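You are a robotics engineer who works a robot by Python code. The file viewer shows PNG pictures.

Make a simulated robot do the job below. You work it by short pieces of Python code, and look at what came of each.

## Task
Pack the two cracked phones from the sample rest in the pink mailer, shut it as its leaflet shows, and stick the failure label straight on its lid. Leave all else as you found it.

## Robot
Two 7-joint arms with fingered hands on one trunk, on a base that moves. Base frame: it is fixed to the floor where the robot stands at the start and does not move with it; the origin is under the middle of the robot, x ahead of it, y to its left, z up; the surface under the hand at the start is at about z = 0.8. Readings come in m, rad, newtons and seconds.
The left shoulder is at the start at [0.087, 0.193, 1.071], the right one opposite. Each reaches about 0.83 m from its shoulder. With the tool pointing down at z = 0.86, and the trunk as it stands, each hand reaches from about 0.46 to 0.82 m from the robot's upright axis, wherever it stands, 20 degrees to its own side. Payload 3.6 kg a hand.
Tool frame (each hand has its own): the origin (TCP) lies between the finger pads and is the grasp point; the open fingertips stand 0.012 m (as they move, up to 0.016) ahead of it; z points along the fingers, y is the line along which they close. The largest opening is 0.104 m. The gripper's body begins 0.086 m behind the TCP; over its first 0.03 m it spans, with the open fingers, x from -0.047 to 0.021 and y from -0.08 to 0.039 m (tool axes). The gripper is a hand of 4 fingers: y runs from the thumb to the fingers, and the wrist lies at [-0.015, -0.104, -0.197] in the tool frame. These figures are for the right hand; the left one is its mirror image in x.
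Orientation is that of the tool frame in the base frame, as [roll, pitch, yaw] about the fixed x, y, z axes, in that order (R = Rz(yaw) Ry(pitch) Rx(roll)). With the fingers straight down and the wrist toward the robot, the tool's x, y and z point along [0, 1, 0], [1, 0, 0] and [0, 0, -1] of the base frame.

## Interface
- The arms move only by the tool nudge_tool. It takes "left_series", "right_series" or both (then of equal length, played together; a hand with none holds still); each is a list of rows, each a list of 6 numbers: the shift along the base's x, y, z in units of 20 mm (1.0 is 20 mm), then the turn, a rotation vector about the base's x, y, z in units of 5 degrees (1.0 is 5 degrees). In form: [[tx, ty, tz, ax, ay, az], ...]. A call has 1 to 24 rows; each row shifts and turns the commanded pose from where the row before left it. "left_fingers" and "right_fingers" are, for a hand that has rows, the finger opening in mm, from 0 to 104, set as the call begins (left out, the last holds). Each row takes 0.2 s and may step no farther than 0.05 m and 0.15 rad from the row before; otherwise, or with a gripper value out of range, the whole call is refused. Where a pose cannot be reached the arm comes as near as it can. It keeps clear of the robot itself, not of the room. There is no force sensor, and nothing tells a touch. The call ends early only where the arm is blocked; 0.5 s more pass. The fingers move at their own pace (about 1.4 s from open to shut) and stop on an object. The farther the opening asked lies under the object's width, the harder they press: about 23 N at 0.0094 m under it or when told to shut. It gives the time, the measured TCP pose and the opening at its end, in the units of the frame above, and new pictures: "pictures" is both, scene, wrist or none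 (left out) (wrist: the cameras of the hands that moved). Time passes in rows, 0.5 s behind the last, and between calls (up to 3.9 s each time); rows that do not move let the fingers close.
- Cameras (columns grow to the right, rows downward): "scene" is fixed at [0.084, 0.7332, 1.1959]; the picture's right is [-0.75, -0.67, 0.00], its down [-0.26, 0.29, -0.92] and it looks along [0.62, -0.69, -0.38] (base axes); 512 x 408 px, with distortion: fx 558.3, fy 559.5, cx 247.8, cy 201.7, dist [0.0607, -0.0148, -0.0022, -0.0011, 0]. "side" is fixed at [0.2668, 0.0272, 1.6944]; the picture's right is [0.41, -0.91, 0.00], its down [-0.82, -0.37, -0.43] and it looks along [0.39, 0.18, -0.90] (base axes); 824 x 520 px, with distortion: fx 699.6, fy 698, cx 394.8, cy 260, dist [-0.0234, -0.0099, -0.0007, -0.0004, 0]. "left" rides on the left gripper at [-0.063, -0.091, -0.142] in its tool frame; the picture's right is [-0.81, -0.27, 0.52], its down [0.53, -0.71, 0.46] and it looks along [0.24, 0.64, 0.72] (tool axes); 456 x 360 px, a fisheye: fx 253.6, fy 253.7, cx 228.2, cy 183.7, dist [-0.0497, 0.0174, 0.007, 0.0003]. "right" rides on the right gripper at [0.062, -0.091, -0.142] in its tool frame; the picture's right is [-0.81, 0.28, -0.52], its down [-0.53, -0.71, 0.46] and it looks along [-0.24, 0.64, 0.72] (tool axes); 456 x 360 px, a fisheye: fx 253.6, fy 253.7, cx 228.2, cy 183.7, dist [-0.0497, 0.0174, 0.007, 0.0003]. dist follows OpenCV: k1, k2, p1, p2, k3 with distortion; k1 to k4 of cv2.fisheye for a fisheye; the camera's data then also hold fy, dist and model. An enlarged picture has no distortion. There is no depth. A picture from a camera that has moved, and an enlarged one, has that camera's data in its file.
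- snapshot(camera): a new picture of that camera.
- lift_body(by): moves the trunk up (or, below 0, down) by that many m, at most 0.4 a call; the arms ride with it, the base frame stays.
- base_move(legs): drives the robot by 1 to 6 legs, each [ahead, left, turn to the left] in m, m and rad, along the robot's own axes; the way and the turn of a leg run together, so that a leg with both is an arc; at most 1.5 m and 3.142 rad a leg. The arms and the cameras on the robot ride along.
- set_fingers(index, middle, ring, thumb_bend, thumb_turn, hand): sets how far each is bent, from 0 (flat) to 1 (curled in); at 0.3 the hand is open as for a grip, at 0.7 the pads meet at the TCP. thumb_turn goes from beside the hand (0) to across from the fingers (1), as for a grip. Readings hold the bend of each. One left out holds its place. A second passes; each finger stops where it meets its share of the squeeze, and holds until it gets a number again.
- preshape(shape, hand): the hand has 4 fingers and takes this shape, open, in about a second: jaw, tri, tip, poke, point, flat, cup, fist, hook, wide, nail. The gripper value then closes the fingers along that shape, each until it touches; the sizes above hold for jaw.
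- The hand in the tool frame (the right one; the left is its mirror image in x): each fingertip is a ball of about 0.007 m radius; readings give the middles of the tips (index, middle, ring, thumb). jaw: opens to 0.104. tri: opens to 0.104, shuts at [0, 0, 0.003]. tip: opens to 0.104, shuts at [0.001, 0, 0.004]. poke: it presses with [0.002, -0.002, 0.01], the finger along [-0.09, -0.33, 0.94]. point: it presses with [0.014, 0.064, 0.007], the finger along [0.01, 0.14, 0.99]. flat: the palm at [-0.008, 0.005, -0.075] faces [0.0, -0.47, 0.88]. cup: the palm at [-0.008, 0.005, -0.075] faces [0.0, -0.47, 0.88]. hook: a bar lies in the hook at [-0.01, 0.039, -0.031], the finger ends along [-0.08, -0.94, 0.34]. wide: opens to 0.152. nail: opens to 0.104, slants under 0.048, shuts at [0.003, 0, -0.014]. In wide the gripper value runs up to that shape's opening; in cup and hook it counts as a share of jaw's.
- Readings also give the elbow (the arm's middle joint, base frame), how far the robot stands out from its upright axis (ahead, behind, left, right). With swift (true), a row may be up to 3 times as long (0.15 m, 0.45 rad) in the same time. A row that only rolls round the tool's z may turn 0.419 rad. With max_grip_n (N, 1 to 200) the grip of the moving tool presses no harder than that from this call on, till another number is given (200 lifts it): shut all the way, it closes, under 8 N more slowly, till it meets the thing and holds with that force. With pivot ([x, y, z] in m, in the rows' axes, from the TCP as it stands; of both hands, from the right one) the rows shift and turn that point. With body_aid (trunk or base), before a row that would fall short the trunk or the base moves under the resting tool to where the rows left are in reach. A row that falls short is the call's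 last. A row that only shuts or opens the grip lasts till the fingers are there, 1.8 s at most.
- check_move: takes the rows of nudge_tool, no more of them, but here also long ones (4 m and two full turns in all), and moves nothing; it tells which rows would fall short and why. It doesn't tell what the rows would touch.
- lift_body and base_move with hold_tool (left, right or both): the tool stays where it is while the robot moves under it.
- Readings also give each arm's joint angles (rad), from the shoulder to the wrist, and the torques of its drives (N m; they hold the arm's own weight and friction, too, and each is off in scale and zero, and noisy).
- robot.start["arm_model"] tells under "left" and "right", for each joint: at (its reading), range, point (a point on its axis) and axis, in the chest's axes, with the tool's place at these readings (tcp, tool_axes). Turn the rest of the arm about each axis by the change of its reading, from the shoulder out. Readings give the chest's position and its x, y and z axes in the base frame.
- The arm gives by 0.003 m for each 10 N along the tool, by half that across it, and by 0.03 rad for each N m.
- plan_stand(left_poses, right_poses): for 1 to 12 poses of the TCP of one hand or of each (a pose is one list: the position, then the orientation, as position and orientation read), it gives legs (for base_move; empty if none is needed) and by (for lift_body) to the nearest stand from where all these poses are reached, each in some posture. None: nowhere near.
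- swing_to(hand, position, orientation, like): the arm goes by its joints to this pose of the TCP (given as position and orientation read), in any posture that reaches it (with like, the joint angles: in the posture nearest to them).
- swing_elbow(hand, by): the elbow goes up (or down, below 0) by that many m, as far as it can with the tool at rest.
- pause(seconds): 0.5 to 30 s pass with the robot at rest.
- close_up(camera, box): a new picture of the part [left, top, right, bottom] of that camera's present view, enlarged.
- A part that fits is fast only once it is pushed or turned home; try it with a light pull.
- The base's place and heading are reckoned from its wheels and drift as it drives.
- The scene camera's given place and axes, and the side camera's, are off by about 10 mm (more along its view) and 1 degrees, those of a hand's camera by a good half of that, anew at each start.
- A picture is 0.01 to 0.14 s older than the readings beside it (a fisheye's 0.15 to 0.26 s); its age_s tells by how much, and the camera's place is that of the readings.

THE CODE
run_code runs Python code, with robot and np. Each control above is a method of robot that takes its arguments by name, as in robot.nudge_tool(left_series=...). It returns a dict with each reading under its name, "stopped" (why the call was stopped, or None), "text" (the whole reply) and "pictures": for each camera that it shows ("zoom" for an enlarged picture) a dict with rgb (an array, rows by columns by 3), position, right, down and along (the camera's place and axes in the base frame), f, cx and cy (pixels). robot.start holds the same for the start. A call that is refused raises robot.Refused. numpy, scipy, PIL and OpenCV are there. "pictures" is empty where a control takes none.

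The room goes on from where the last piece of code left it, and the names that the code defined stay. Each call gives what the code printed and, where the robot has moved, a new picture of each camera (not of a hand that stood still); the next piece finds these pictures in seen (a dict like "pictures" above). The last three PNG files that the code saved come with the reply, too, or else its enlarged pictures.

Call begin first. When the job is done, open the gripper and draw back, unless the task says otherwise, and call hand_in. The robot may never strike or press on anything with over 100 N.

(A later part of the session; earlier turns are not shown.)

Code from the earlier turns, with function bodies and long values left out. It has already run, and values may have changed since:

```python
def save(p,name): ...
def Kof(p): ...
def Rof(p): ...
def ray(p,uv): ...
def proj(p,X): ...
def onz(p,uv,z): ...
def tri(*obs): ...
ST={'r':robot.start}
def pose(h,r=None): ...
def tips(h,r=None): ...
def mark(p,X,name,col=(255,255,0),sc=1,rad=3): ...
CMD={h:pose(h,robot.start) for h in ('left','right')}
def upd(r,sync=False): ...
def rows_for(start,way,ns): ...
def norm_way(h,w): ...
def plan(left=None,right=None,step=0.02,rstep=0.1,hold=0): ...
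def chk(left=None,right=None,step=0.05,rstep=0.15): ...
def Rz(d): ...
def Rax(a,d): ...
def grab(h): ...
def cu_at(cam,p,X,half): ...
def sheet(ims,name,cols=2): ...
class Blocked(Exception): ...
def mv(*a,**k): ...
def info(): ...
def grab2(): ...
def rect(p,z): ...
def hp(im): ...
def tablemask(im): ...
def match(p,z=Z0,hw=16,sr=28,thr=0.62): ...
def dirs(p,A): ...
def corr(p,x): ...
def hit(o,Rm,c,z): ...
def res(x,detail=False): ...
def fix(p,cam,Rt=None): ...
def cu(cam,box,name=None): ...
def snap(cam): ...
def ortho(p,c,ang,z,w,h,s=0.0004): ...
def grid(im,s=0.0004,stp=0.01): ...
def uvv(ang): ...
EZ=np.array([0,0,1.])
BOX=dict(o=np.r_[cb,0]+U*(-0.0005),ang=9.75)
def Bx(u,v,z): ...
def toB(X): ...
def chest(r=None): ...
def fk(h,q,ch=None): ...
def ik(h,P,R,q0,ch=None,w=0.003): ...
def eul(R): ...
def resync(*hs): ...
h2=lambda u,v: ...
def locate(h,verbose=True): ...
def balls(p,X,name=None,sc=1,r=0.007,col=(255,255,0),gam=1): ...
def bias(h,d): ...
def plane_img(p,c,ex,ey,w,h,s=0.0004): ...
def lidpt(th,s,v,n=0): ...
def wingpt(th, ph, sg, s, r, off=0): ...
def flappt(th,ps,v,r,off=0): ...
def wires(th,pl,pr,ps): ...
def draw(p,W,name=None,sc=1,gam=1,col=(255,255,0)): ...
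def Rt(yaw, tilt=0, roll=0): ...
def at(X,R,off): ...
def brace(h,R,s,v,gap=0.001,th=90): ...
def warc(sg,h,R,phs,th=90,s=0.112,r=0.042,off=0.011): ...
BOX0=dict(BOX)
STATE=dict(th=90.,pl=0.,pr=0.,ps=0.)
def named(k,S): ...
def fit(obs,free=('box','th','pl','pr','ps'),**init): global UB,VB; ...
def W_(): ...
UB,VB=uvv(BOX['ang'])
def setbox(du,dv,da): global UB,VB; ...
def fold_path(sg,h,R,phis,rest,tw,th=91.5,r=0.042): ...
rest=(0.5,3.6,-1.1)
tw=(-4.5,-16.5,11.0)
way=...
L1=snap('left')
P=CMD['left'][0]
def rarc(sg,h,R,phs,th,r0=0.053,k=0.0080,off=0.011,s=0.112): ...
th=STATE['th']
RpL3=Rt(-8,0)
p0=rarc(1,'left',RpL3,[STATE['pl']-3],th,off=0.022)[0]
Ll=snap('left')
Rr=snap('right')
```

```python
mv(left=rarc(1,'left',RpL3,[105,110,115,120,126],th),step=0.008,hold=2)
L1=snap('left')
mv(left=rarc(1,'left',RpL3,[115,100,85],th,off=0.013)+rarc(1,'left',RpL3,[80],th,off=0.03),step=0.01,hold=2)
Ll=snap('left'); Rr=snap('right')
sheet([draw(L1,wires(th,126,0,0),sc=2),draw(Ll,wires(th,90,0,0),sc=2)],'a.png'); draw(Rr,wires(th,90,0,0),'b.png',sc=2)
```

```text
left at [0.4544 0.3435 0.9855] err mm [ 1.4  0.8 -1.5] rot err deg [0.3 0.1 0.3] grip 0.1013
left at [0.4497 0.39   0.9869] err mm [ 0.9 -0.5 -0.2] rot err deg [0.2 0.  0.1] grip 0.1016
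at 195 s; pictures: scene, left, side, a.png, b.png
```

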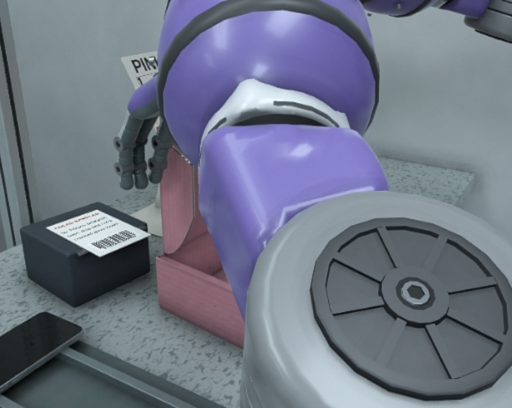

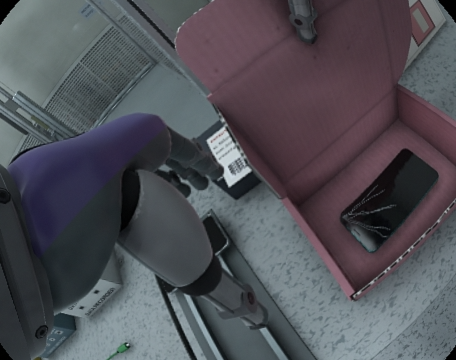

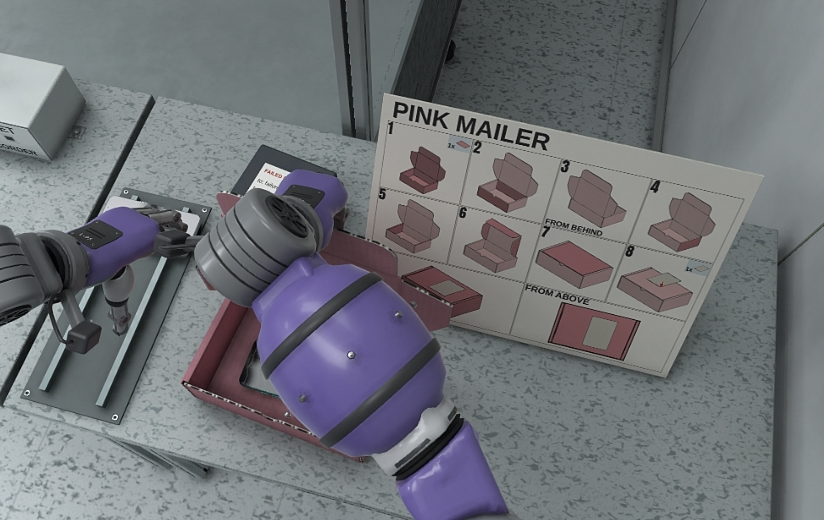

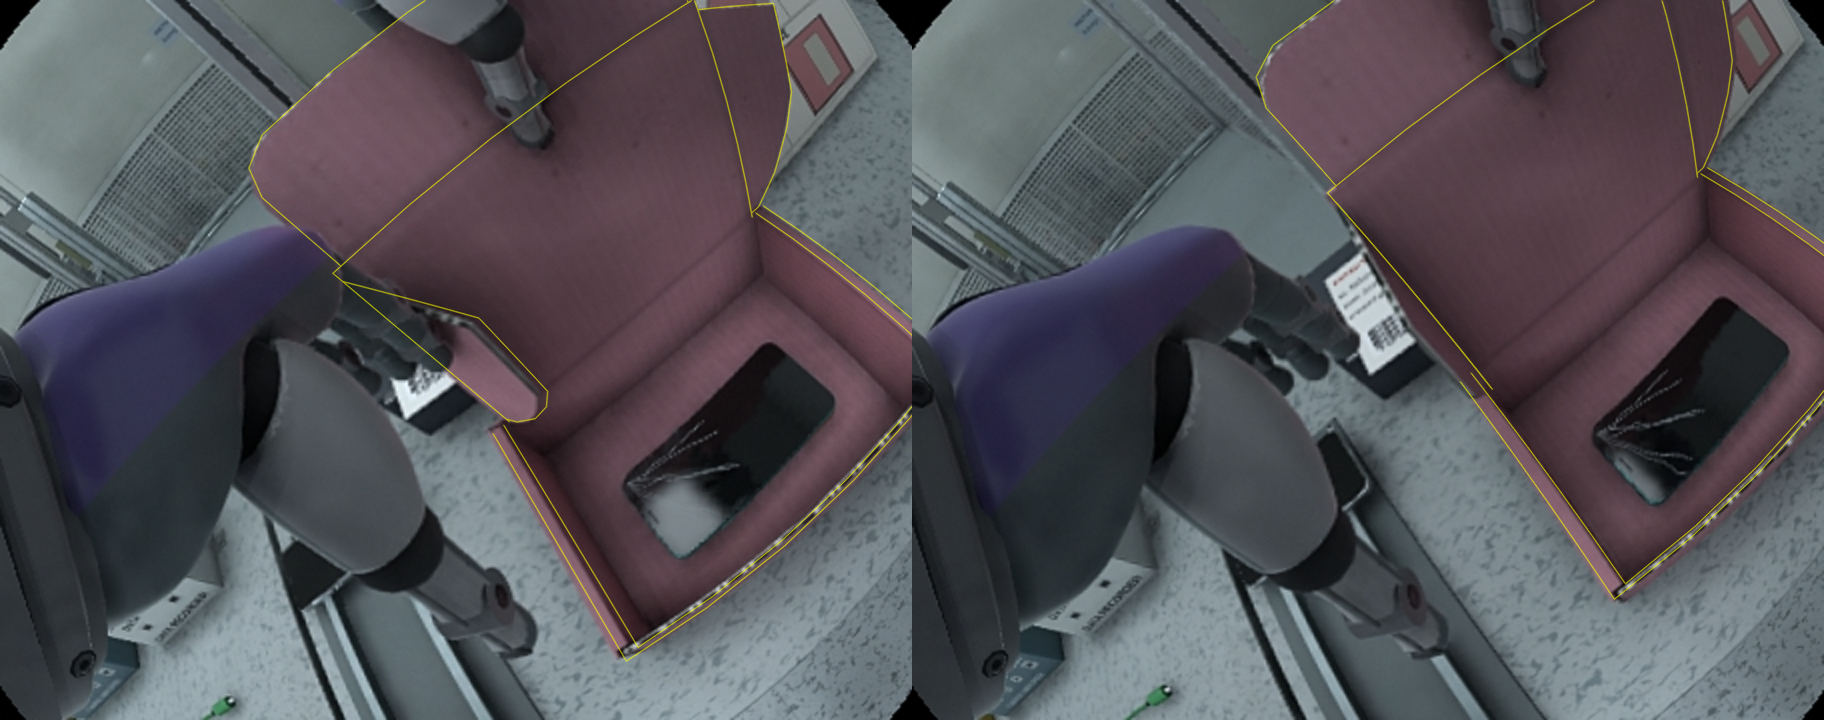

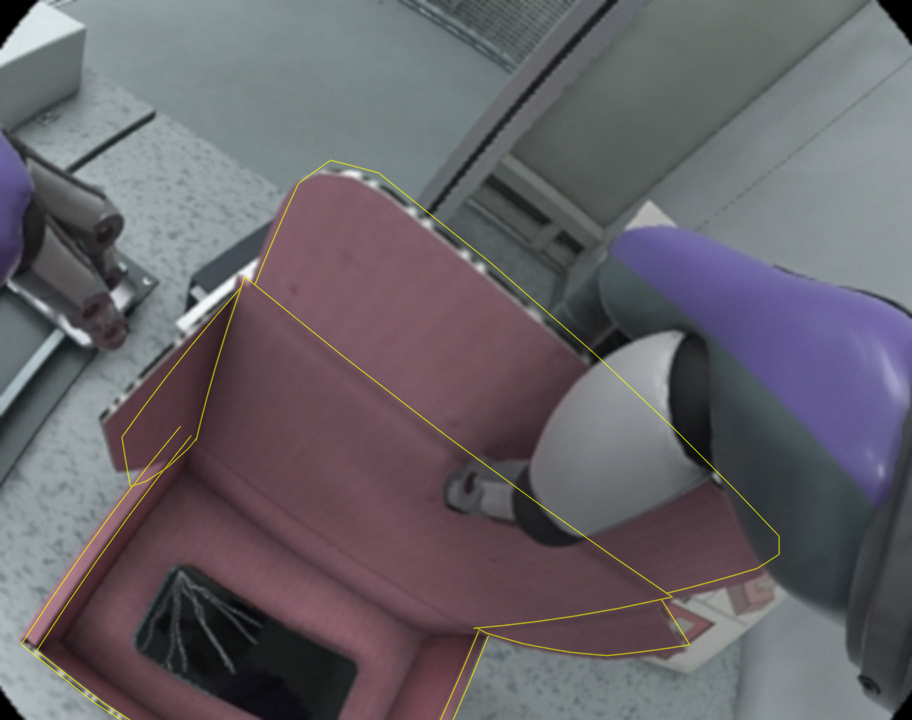

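```python
mv(left=rarc(1,'left',RpL3,[85,95,105,115,122,128,134,141],th),step=0.008,hold=6)
L1=snap('left')
mv(left=rarc(1,'left',RpL3,[130,115,100,88],th,off=0.013)+rarc(1,'left',RpL3,[80],th,off=0.03),step=0.01,hold=2)
Ll=snap('left'); Rr=snap('right')
sheet([draw(L1,wires(th,140,0,0),sc=2),draw(Ll,wires(th,90,0,0),sc=2)],'a.png'); draw(Rr,wires(th,90,0,0),'b.png',sc=2)
```

```text
left at [0.4522 0.3371 0.9842] err mm [ 0.6  0.7 -1.2] rot err deg [0.2 0.  0.1] grip 0.1016
left at [0.4513 0.3917 0.9867] err mm [ 0.   0.4 -0.3] rot err deg [0.2 0.  0.1] grip 0.1015
at 201 s; pictures: scene, side, a.png, b.png
```

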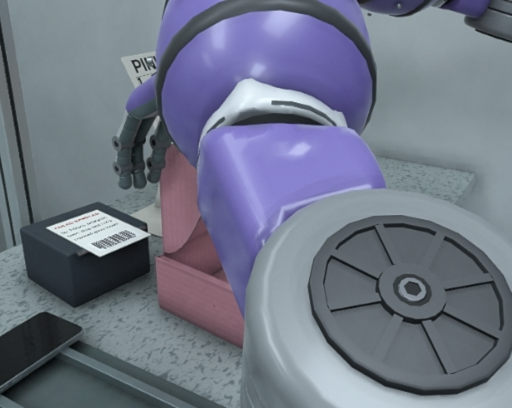

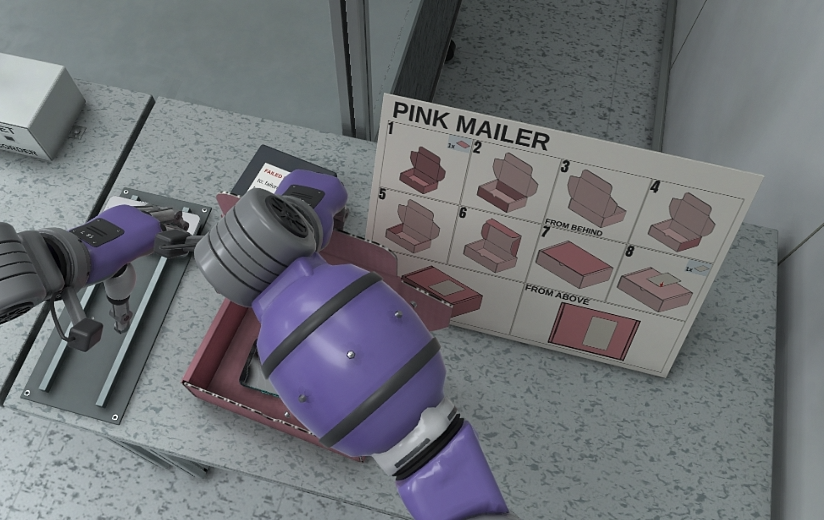

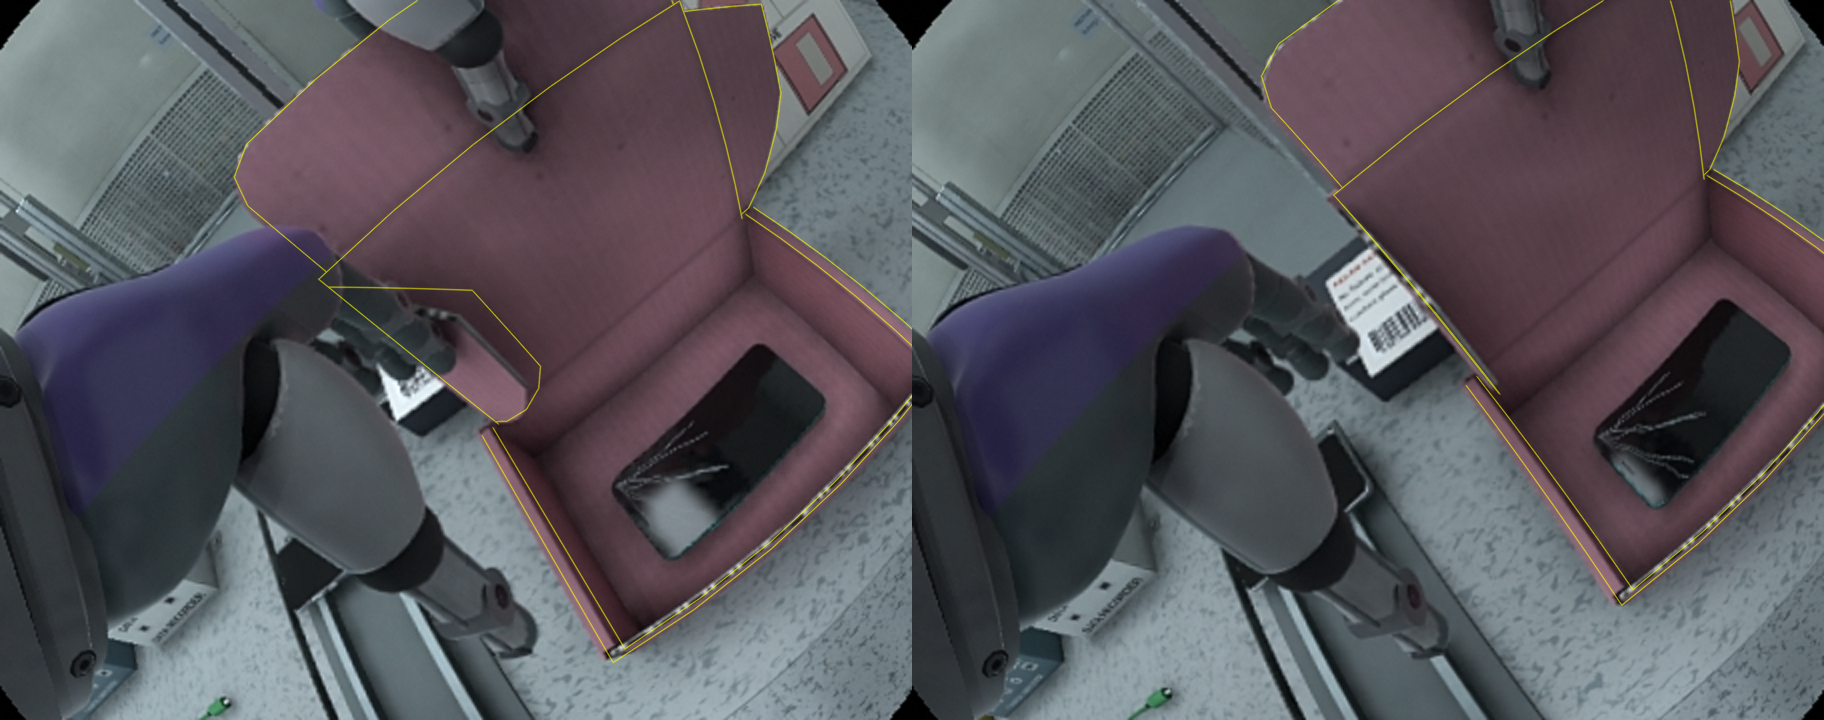

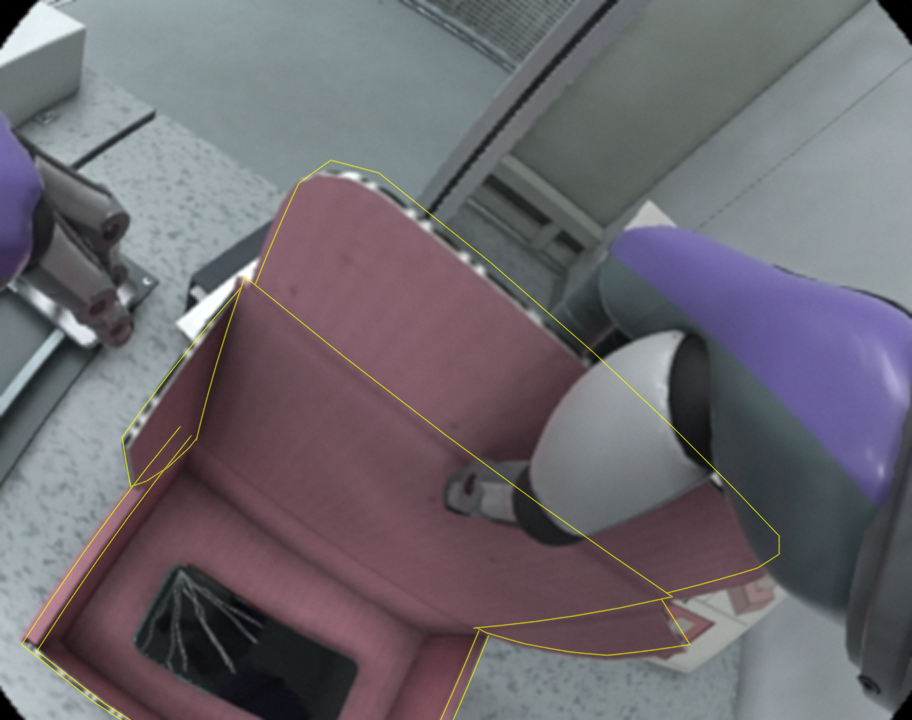

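```python
STATE['pl']=92
P=CMD['left'][0]
mv(left=[(P+VB*0.01+EZ*0.05,None),(Bx(-0.10,0.20,1.10),Rt(0,0))],step=0.02)
mv(right=(None,None),rf=40,hold=3)
P=CMD['right'][0]
mv(right=[(np.r_[P[:2],1.125],None),(Bx(0.0,-0.12,1.125),Rt(5,0)),(Bx(-0.04,-0.21,1.06),Rt(8,0))],step=0.02); info()
A=cu('side',[160,180,480,470]); B=cu('scene',[110,30,400,370]); draw(A,W_(),'a.png'); draw(B,W_(),'b.png')
```

```text
left at [0.3528 0.4302 1.0986] err mm [ 0.2 -0.5 -1.4] rot err deg [-0.1  0.1 -0.2] grip 0.1015
right at [0.547  0.2484 1.022 ] err mm [-0.5  0.5 -2. ] rot err deg [-0.2 -0.1  0.2] grip 0.0392
right at [0.4377 0.0239 1.0575] err mm [-0.4 -1.4 -2.5] rot err deg [-0.2 -0.2 -0.2] grip 0.0392
left_elbow [0.1051, 0.6154, 1.1179]
right_elbow [0.2236, -0.2503, 1.1362]
stands out [0.585, 0.284, 0.503, 0.514]
robot x, y, heading [-0.1121, 0.1427, 0.173]
chest position [-0.0435, 0.1544, 1.0845]
left_joint angles [2.295, 0.916, -0.948, 1.922, 1.395, -1.805, 0.794]
right_joint angles [2.464, 1.021, -1.318, 1.983, -1.749, 1.588, -2.227]
at 210 s; pictures: scene, right, left, side, a.png, b.png
```

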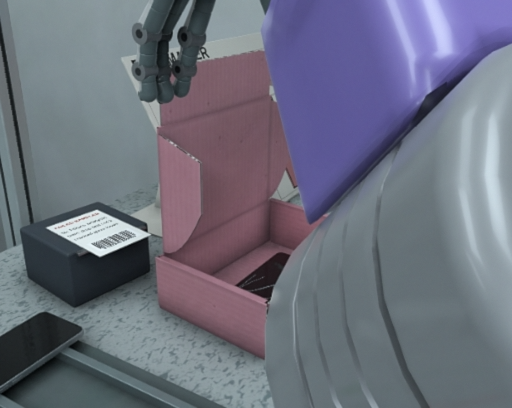

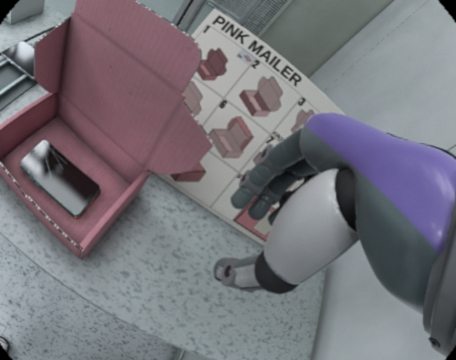

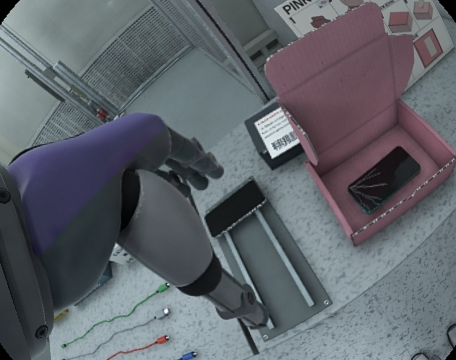

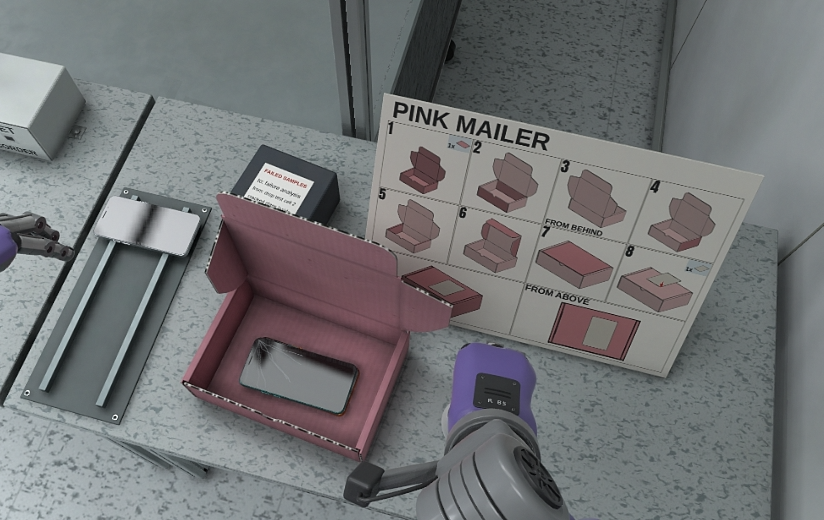

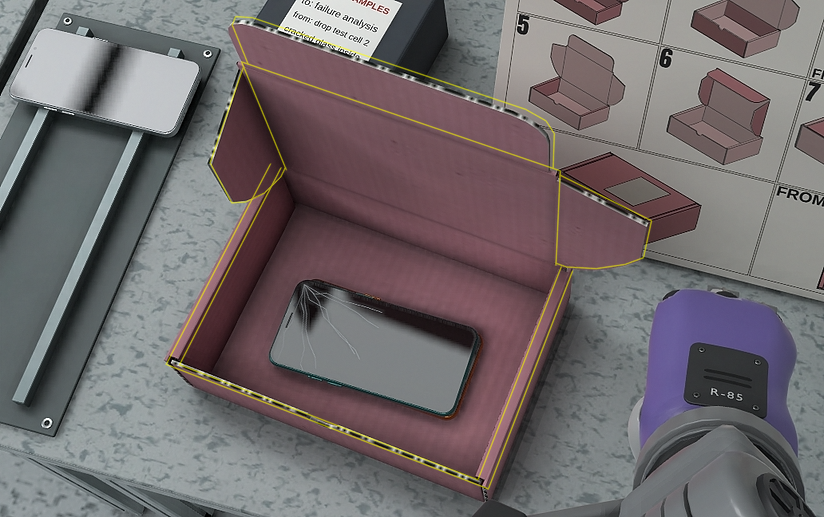

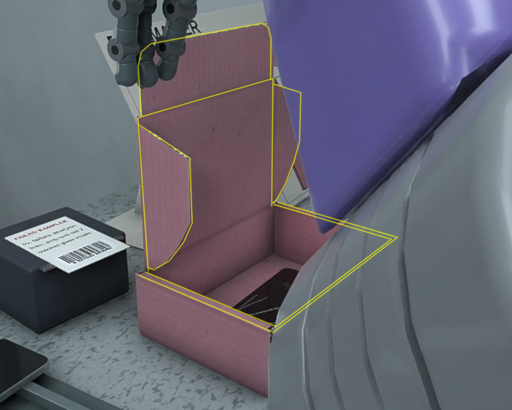

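```python
fit([(A,{'FL':(166,360),'FR':(490,487),'BR':(574,270),'wR':(650,223),'wL':(211,163),'lL':(241,63),'lR':(558,173)}),(B,{'BL':(137,273),'wL':(190,160),'lL':(139,118)})],free=('box','th','pl','pr'))
Rh=Rt(0,0); Ph=lidpt(STATE['th'],0.155,-0.005,-0.003)
way=[(Bx(-0.05,0.12,1.125),Rh),(Ph+EZ*0.10,Rh),(Ph+EZ*0.03,Rh),(Ph,Rh)]
print(chk(left=way))
mv(left=way[:2],lf=40,step=0.02,max_grip_n=200)
mv(left=way[2:],step=0.01); print(toB(tips('left')))
mv(left=(None,None),lf=0,hold=4); print(toB(tips('left')))
setbox(0,3,-2); mv(left=(lidpt(90.5,0.155,-0.005,-0.003),Rt(0,0)),step=0.003,rstep=0.025)
A=cu('side',[160,180,480,470]); Rr=snap('right'); draw(A,W_(),'a.png'); draw(Rr,W_(),'b.png',sc=2)
```

```text
box du,dv mm 1.4 8.5 dang -6.6 {'th': np.float64(89.4), 'pl': np.float64(93.3), 'pr': np.float64(-0.4), 'ps': 0.0} res mm [ 1.1 -0.  -1.1 -0.4 -0.6 -0.3  0.4  0.1 -0.6  1.1  0.1 -0.3  0.7  0.3  0.1  0.8  0.3 -0.4 -0.7 -0.7]
every row is in reach
left fingertips at the last pose, as now bent (base frame): [[0.606, 0.234, 1.022], [0.605, 0.251, 1.021], [0.604, 0.268, 1.024], [0.488, 0.234, 1.023]]
left at [0.5493 0.2359 1.1251] err mm [ 2.2 -1.1  0.1] rot err deg [-0.   0.3  0.1] grip 0.0401
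left at [0.5469 0.236  1.0258] err mm [-0.2 -1.   0.8] rot err deg [-0.1  0.3  0. ] grip 0.0401
[[ 0.1073 -0.0116  1.0222]
 [ 0.1073  0.0047  1.0223]
 [ 0.1075  0.0219  1.0257]
 [ 0.0514 -0.0057  1.0228]]
left at [0.5469 0.2362 1.026 ] err mm [-0.2 -0.8  1. ] rot err deg [ 0.   0.3 -0.1] grip 0.0
[[ 0.0839 -0.0121  1.0225]
 [ 0.0854  0.0047  1.0229]
 [ 0.0845  0.023   1.0233]
 [ 0.0718 -0.0059  1.0231]]
left at [0.5489 0.2382 1.026 ] err mm [-0.4  0.   1. ] rot err deg [-0.1  0.1 -0.4] grip 0.0
at 219 s; pictures: scene, left, side, a.png, b.png
```

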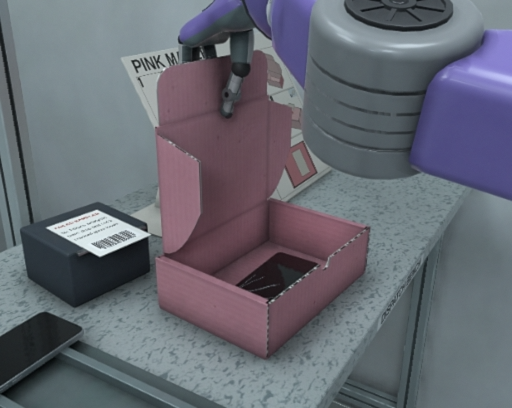

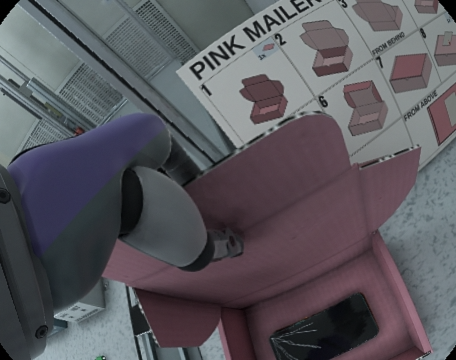

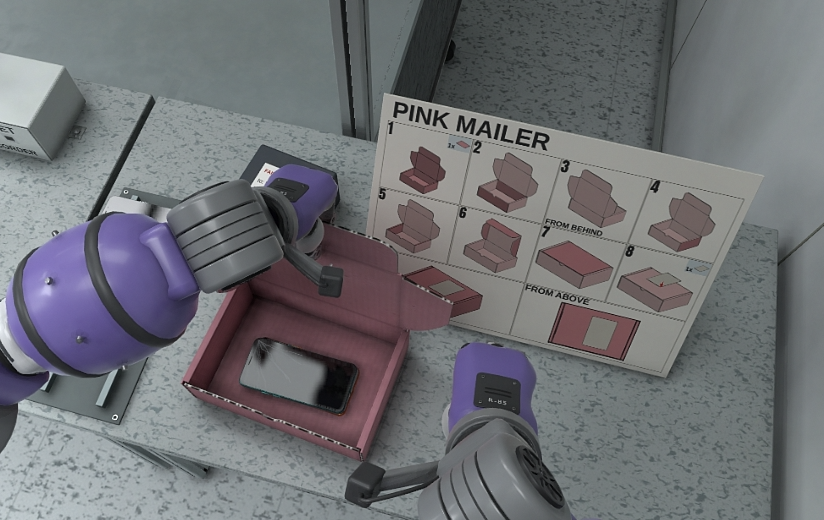

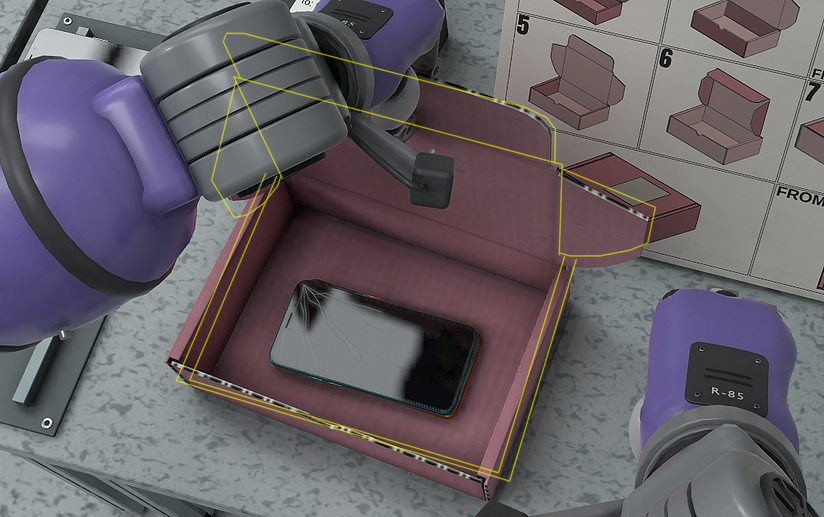

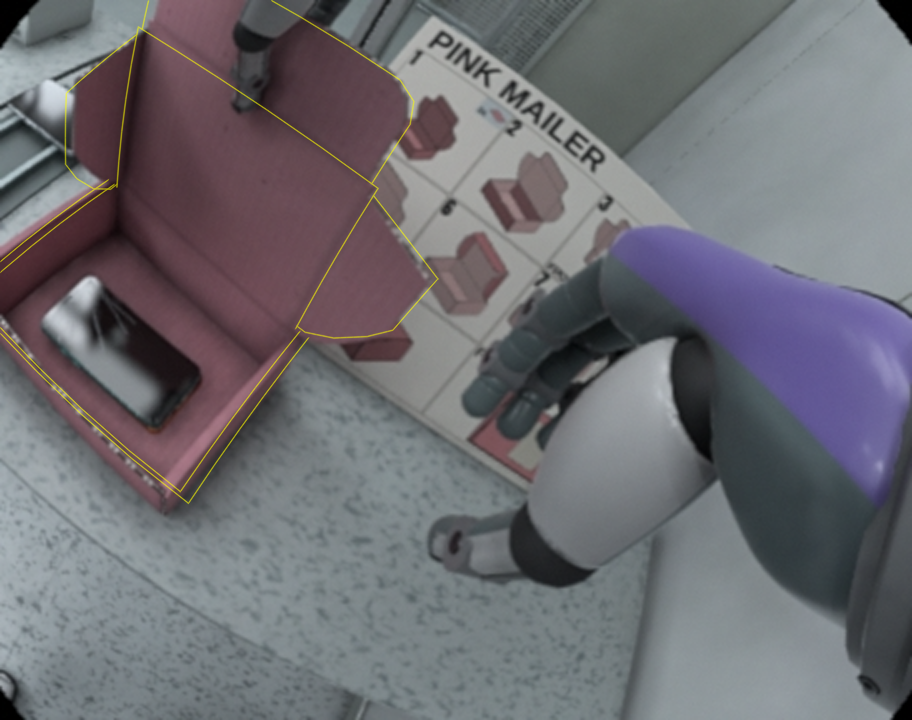

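```python
mv(left=(None,Rt(6,0)),rstep=0.025)
A=cu('side',[160,180,480,470]); B=cu('scene',[110,30,400,370]); balls(A,[],'a.png'); balls(B,[],'b.png')
```

```text
left at [0.5491 0.2375 1.0257] err mm [-0.2 -0.7  0.7] rot err deg [-0.1  0.1 -0.3] grip 0.0
at 221 s; pictures: scene, left, side, a.png, b.png
```

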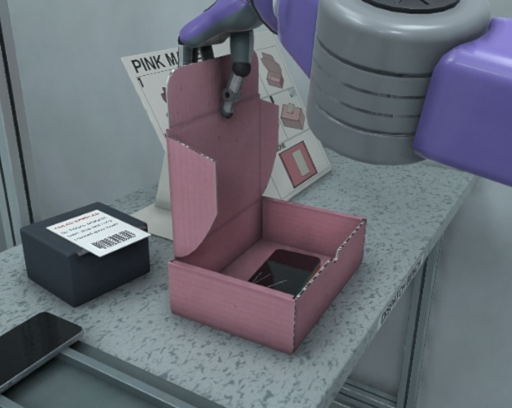

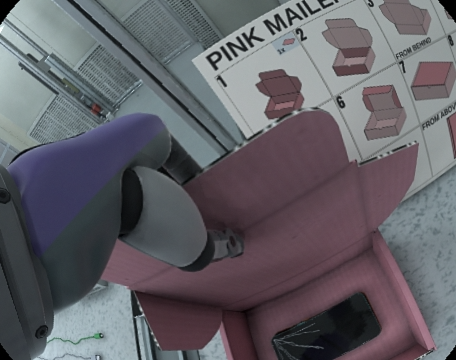

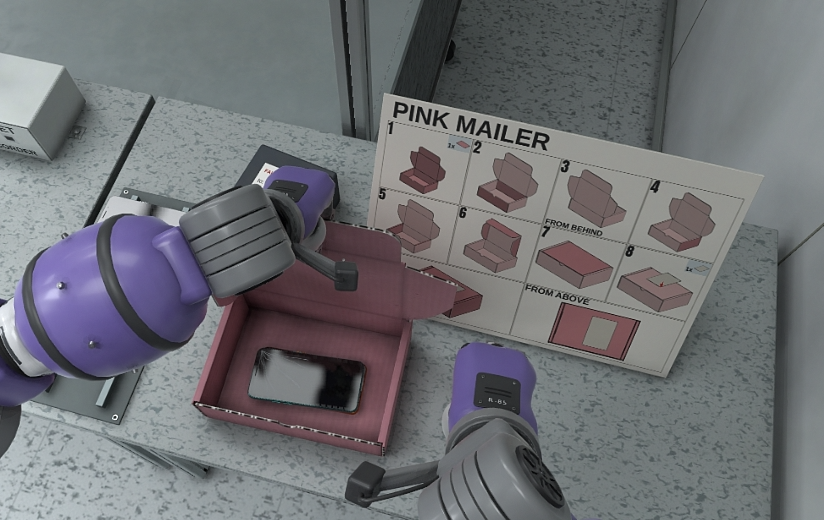

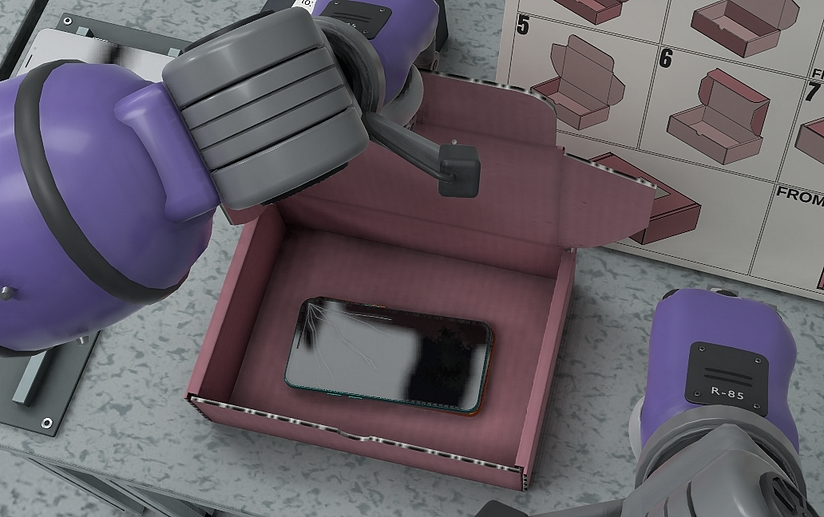

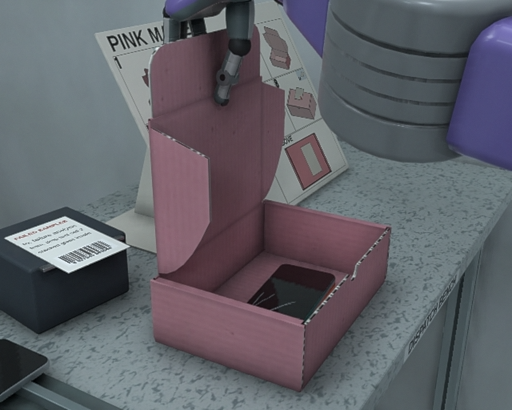

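```python
fit([(A,{'FL':(185,398),'FR':(530,470),'BR':(576,248),'wR':(657,187),'lR':(563,149)}),(B,{'BL':(151,280),'FL':(305,325),'FR':(390,228),'wL':(208,158),'lL':(149,122),'wR':(283,88)})],free=('box','th','pl','pr'))
th=STATE['th']; RpR=Rt(10,0)
mv(right=(None,None),rf=104,hold=3)
p0=rarc(-1,'right',RpR,[0],th,off=0.019,r0=0.050)[0]
print(chk(right=[(p0[0]+EZ*0.07-VB*0.02,RpR),p0]+rarc(-1,'right',RpR,range(0,141,14),th)))
mv(right=[(p0[0]+EZ*0.07-VB*0.03,RpR),(p0[0]+EZ*0.04,RpR),p0],step=0.015)
print(toB(tips('right')))
mv(right=rarc(-1,'right',RpR,range(0,56,5),th,r0=0.050),step=0.008)
Ll=snap('left'); Rr=snap('right')
draw(Ll,wires(th,93,55,0),'a.png',sc=2); draw(Rr,wires(th,93,55,0),'b.png',sc=2)
```

```text
box du,dv mm -1.1 -1.3 dang 2.4 {'th': np.float64(90.7), 'pl': np.float64(92.2), 'pr': np.float64(1.1), 'ps': 0.0} res mm [ 0.7 -0.2 -0.9  1.4  0.1 -0.  -0.1 -0.4  0.2 -1.3  0.5  0.6 -0.8  0.8 -0.3 -2.3  0.5  1.4  0.1 -1.3  0.2  2.3]
right at [0.4385 0.024  1.0583] err mm [ 0.4 -1.3 -1.7] rot err deg [-0.2 -0.3  0.2] grip 0.0964
every row is in reach
right fingertips at the last pose, as now bent (base frame): [[0.533, 0.154, 0.98], [0.541, 0.139, 0.979], [0.548, 0.123, 0.983], [0.428, 0.104, 0.982]]
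right at [0.5443 0.0711 0.9828] err mm [-0.6  1.9 -1.9] rot err deg [-0.1  0.1  0.2] grip 0.0964
[[ 0.0991 -0.1523  0.9797]
 [ 0.1036 -0.1702  0.9784]
 [ 0.1073 -0.1867  0.9823]
 [-0.0143 -0.1804  0.9816]]
right at [0.4951 0.0761 0.9826] err mm [ 0.   0.5 -2.6] rot err deg [ 0.1 -0.  -0.2] grip 0.0944
at 233 s; pictures: scene, right, side, a.png, b.png
```

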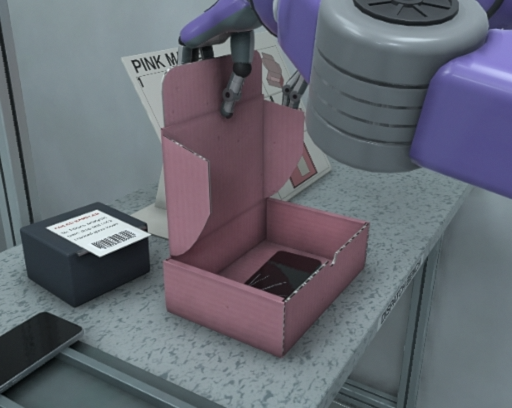

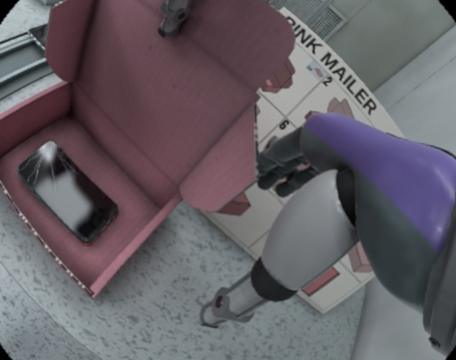

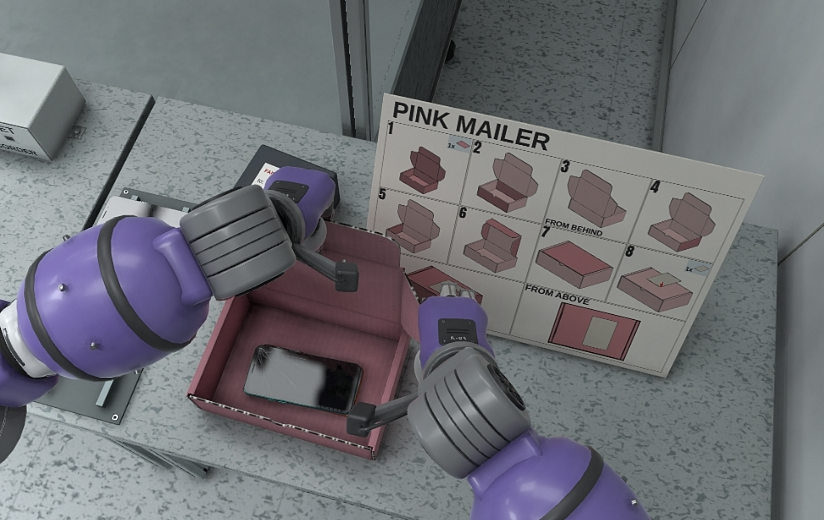

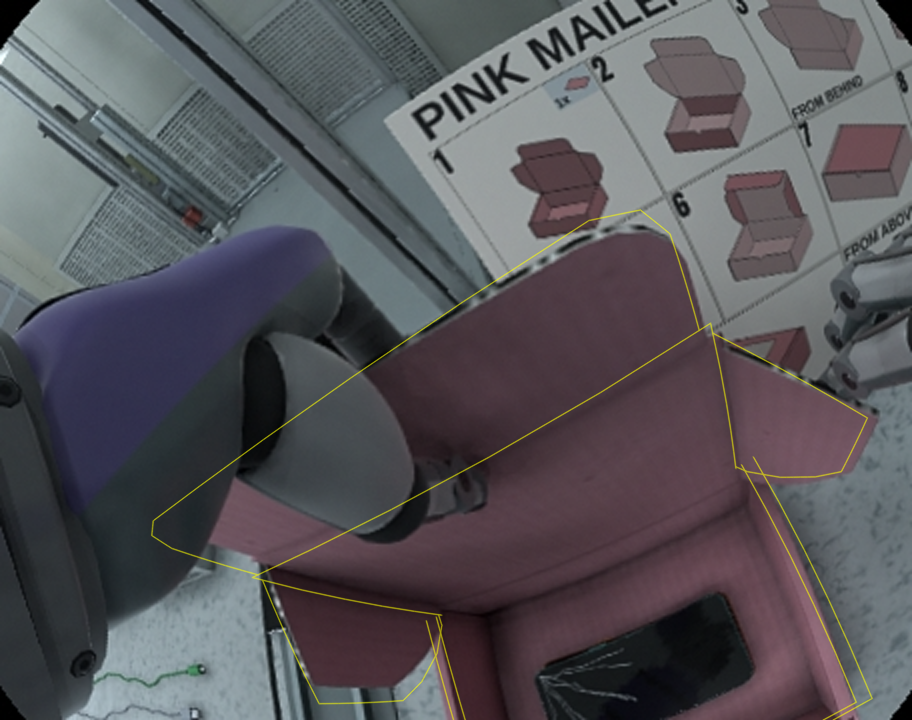

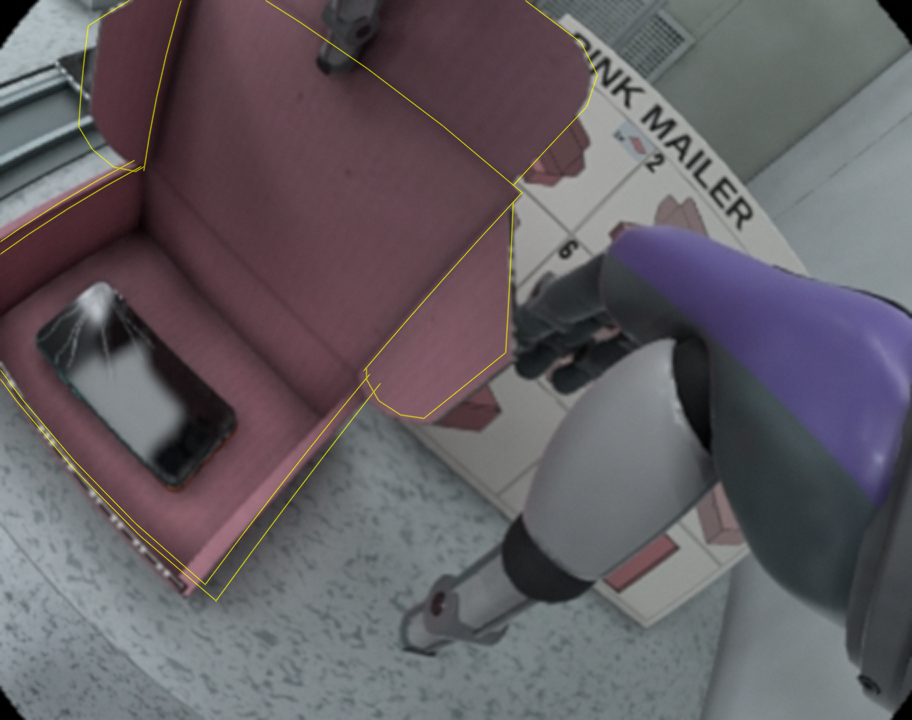

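```python
setbox(-2,1,0.5)
RpR=Rt(10,0)
mv(right=rarc(-1,'right',RpR,range(60,101,5),th,r0=0.051),step=0.008)
Ll=snap('left'); Rr=snap('right')
draw(Ll,wires(th,93,100,0),'a.png',sc=2); draw(Rr,wires(th,93,100,0),'b.png',sc=2)
A=cu('side',[160,180,480,470]); draw(A,wires(th,93,100,0),'c.png')
```

```text
right at [0.4734 0.1034 0.9833] err mm [-0.4 -0.1 -2. ] rot err deg [-0.1 -0.1 -0.2] grip 0.0947
at 239 s; pictures: scene, right, side, a.png, b.png, c.png
```

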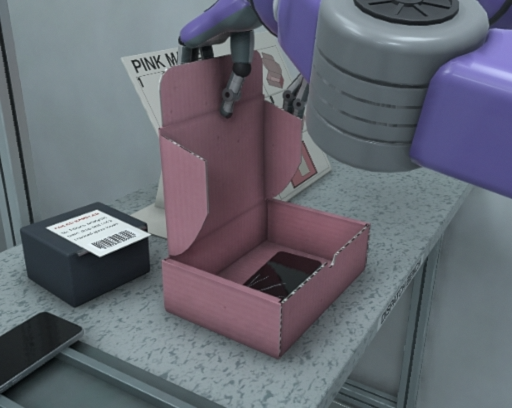

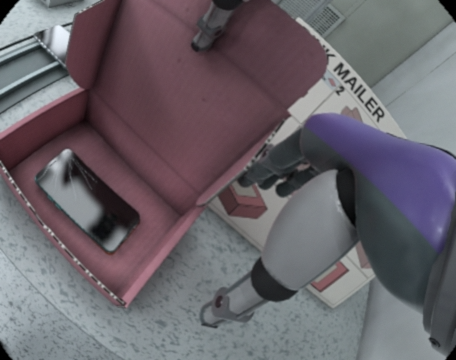

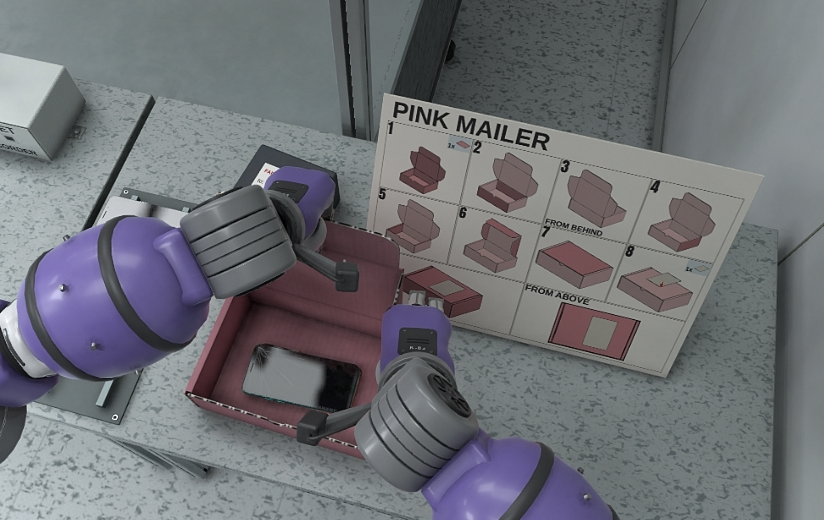

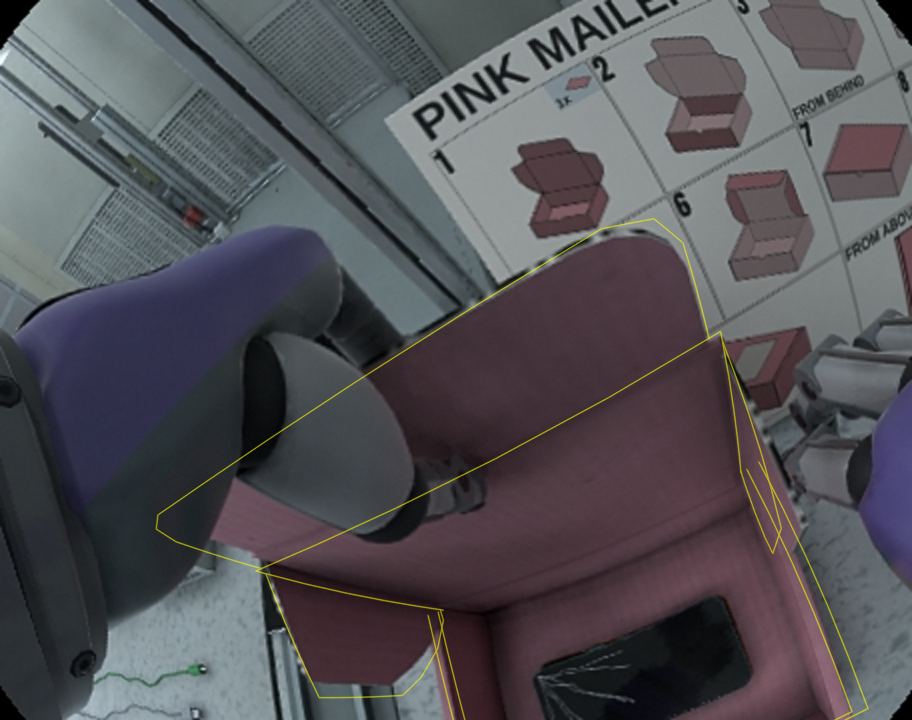

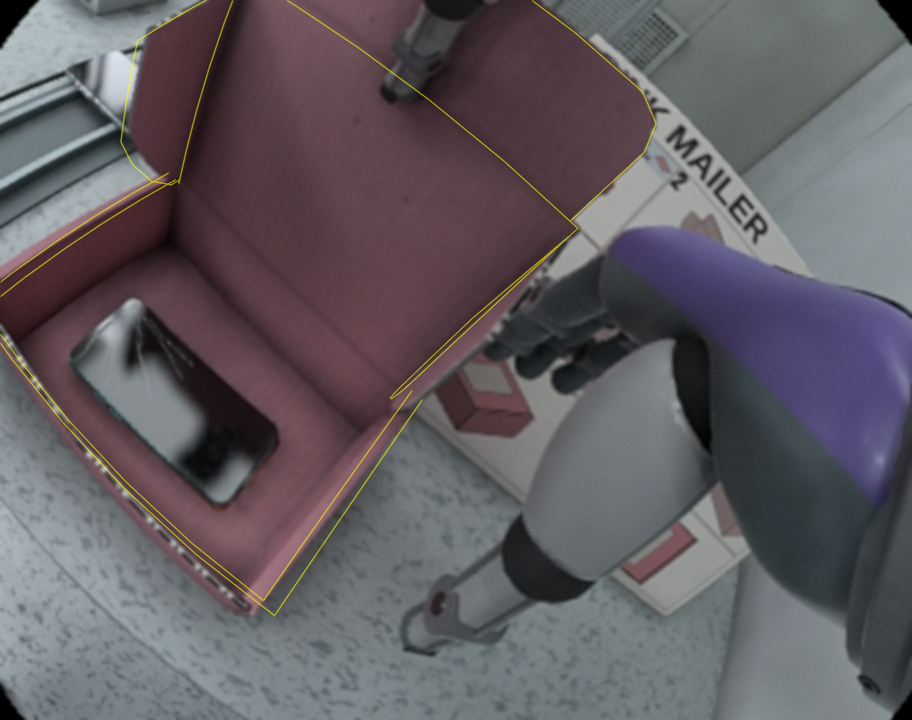

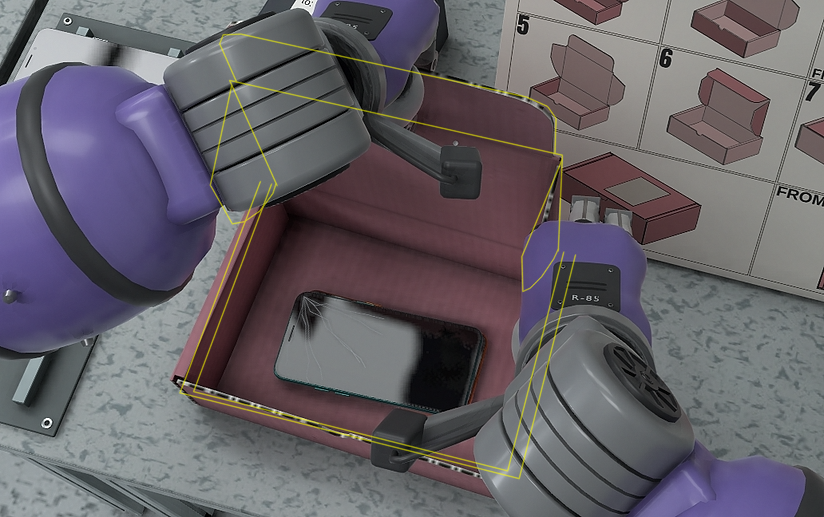

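```python
setbox(-3,3,-1.5)
way=rarc(-1,'right',RpR,[105,112,120,127,134,141],th,r0=0.053); print(chk(right=way))
mv(right=way,step=0.008,hold=6)
R1=snap('right')
mv(right=rarc(-1,'right',RpR,[130,115,100,88],th,off=0.013)+rarc(-1,'right',RpR,[80],th,off=0.03),step=0.01,hold=2)
Ll=snap('left'); Rr=snap('right')
sheet([draw(R1,wires(th,93,140,0),sc=2),draw(Rr,wires(th,93,90,0),sc=2)],'a.png'); draw(Ll,wires(th,93,90,0),'b.png',sc=2)
```

```text
every row is in reach
right fingertips at the last pose, as now bent (base frame): [[0.52, 0.153, 0.978], [0.534, 0.14, 0.979], [0.54, 0.124, 0.983], [0.419, 0.109, 0.982]]
right at [0.4751 0.1302 0.9825] err mm [ 0.2  0.8 -2.9] rot err deg [-0.1 -0.1  0. ] grip 0.0942
right at [0.483  0.076  0.9838] err mm [ 0.6 -0.1 -3.4] rot err deg [-0.3 -0.1  0.2] grip 0.0951
at 248 s; pictures: scene, right, side, a.png, b.png
```

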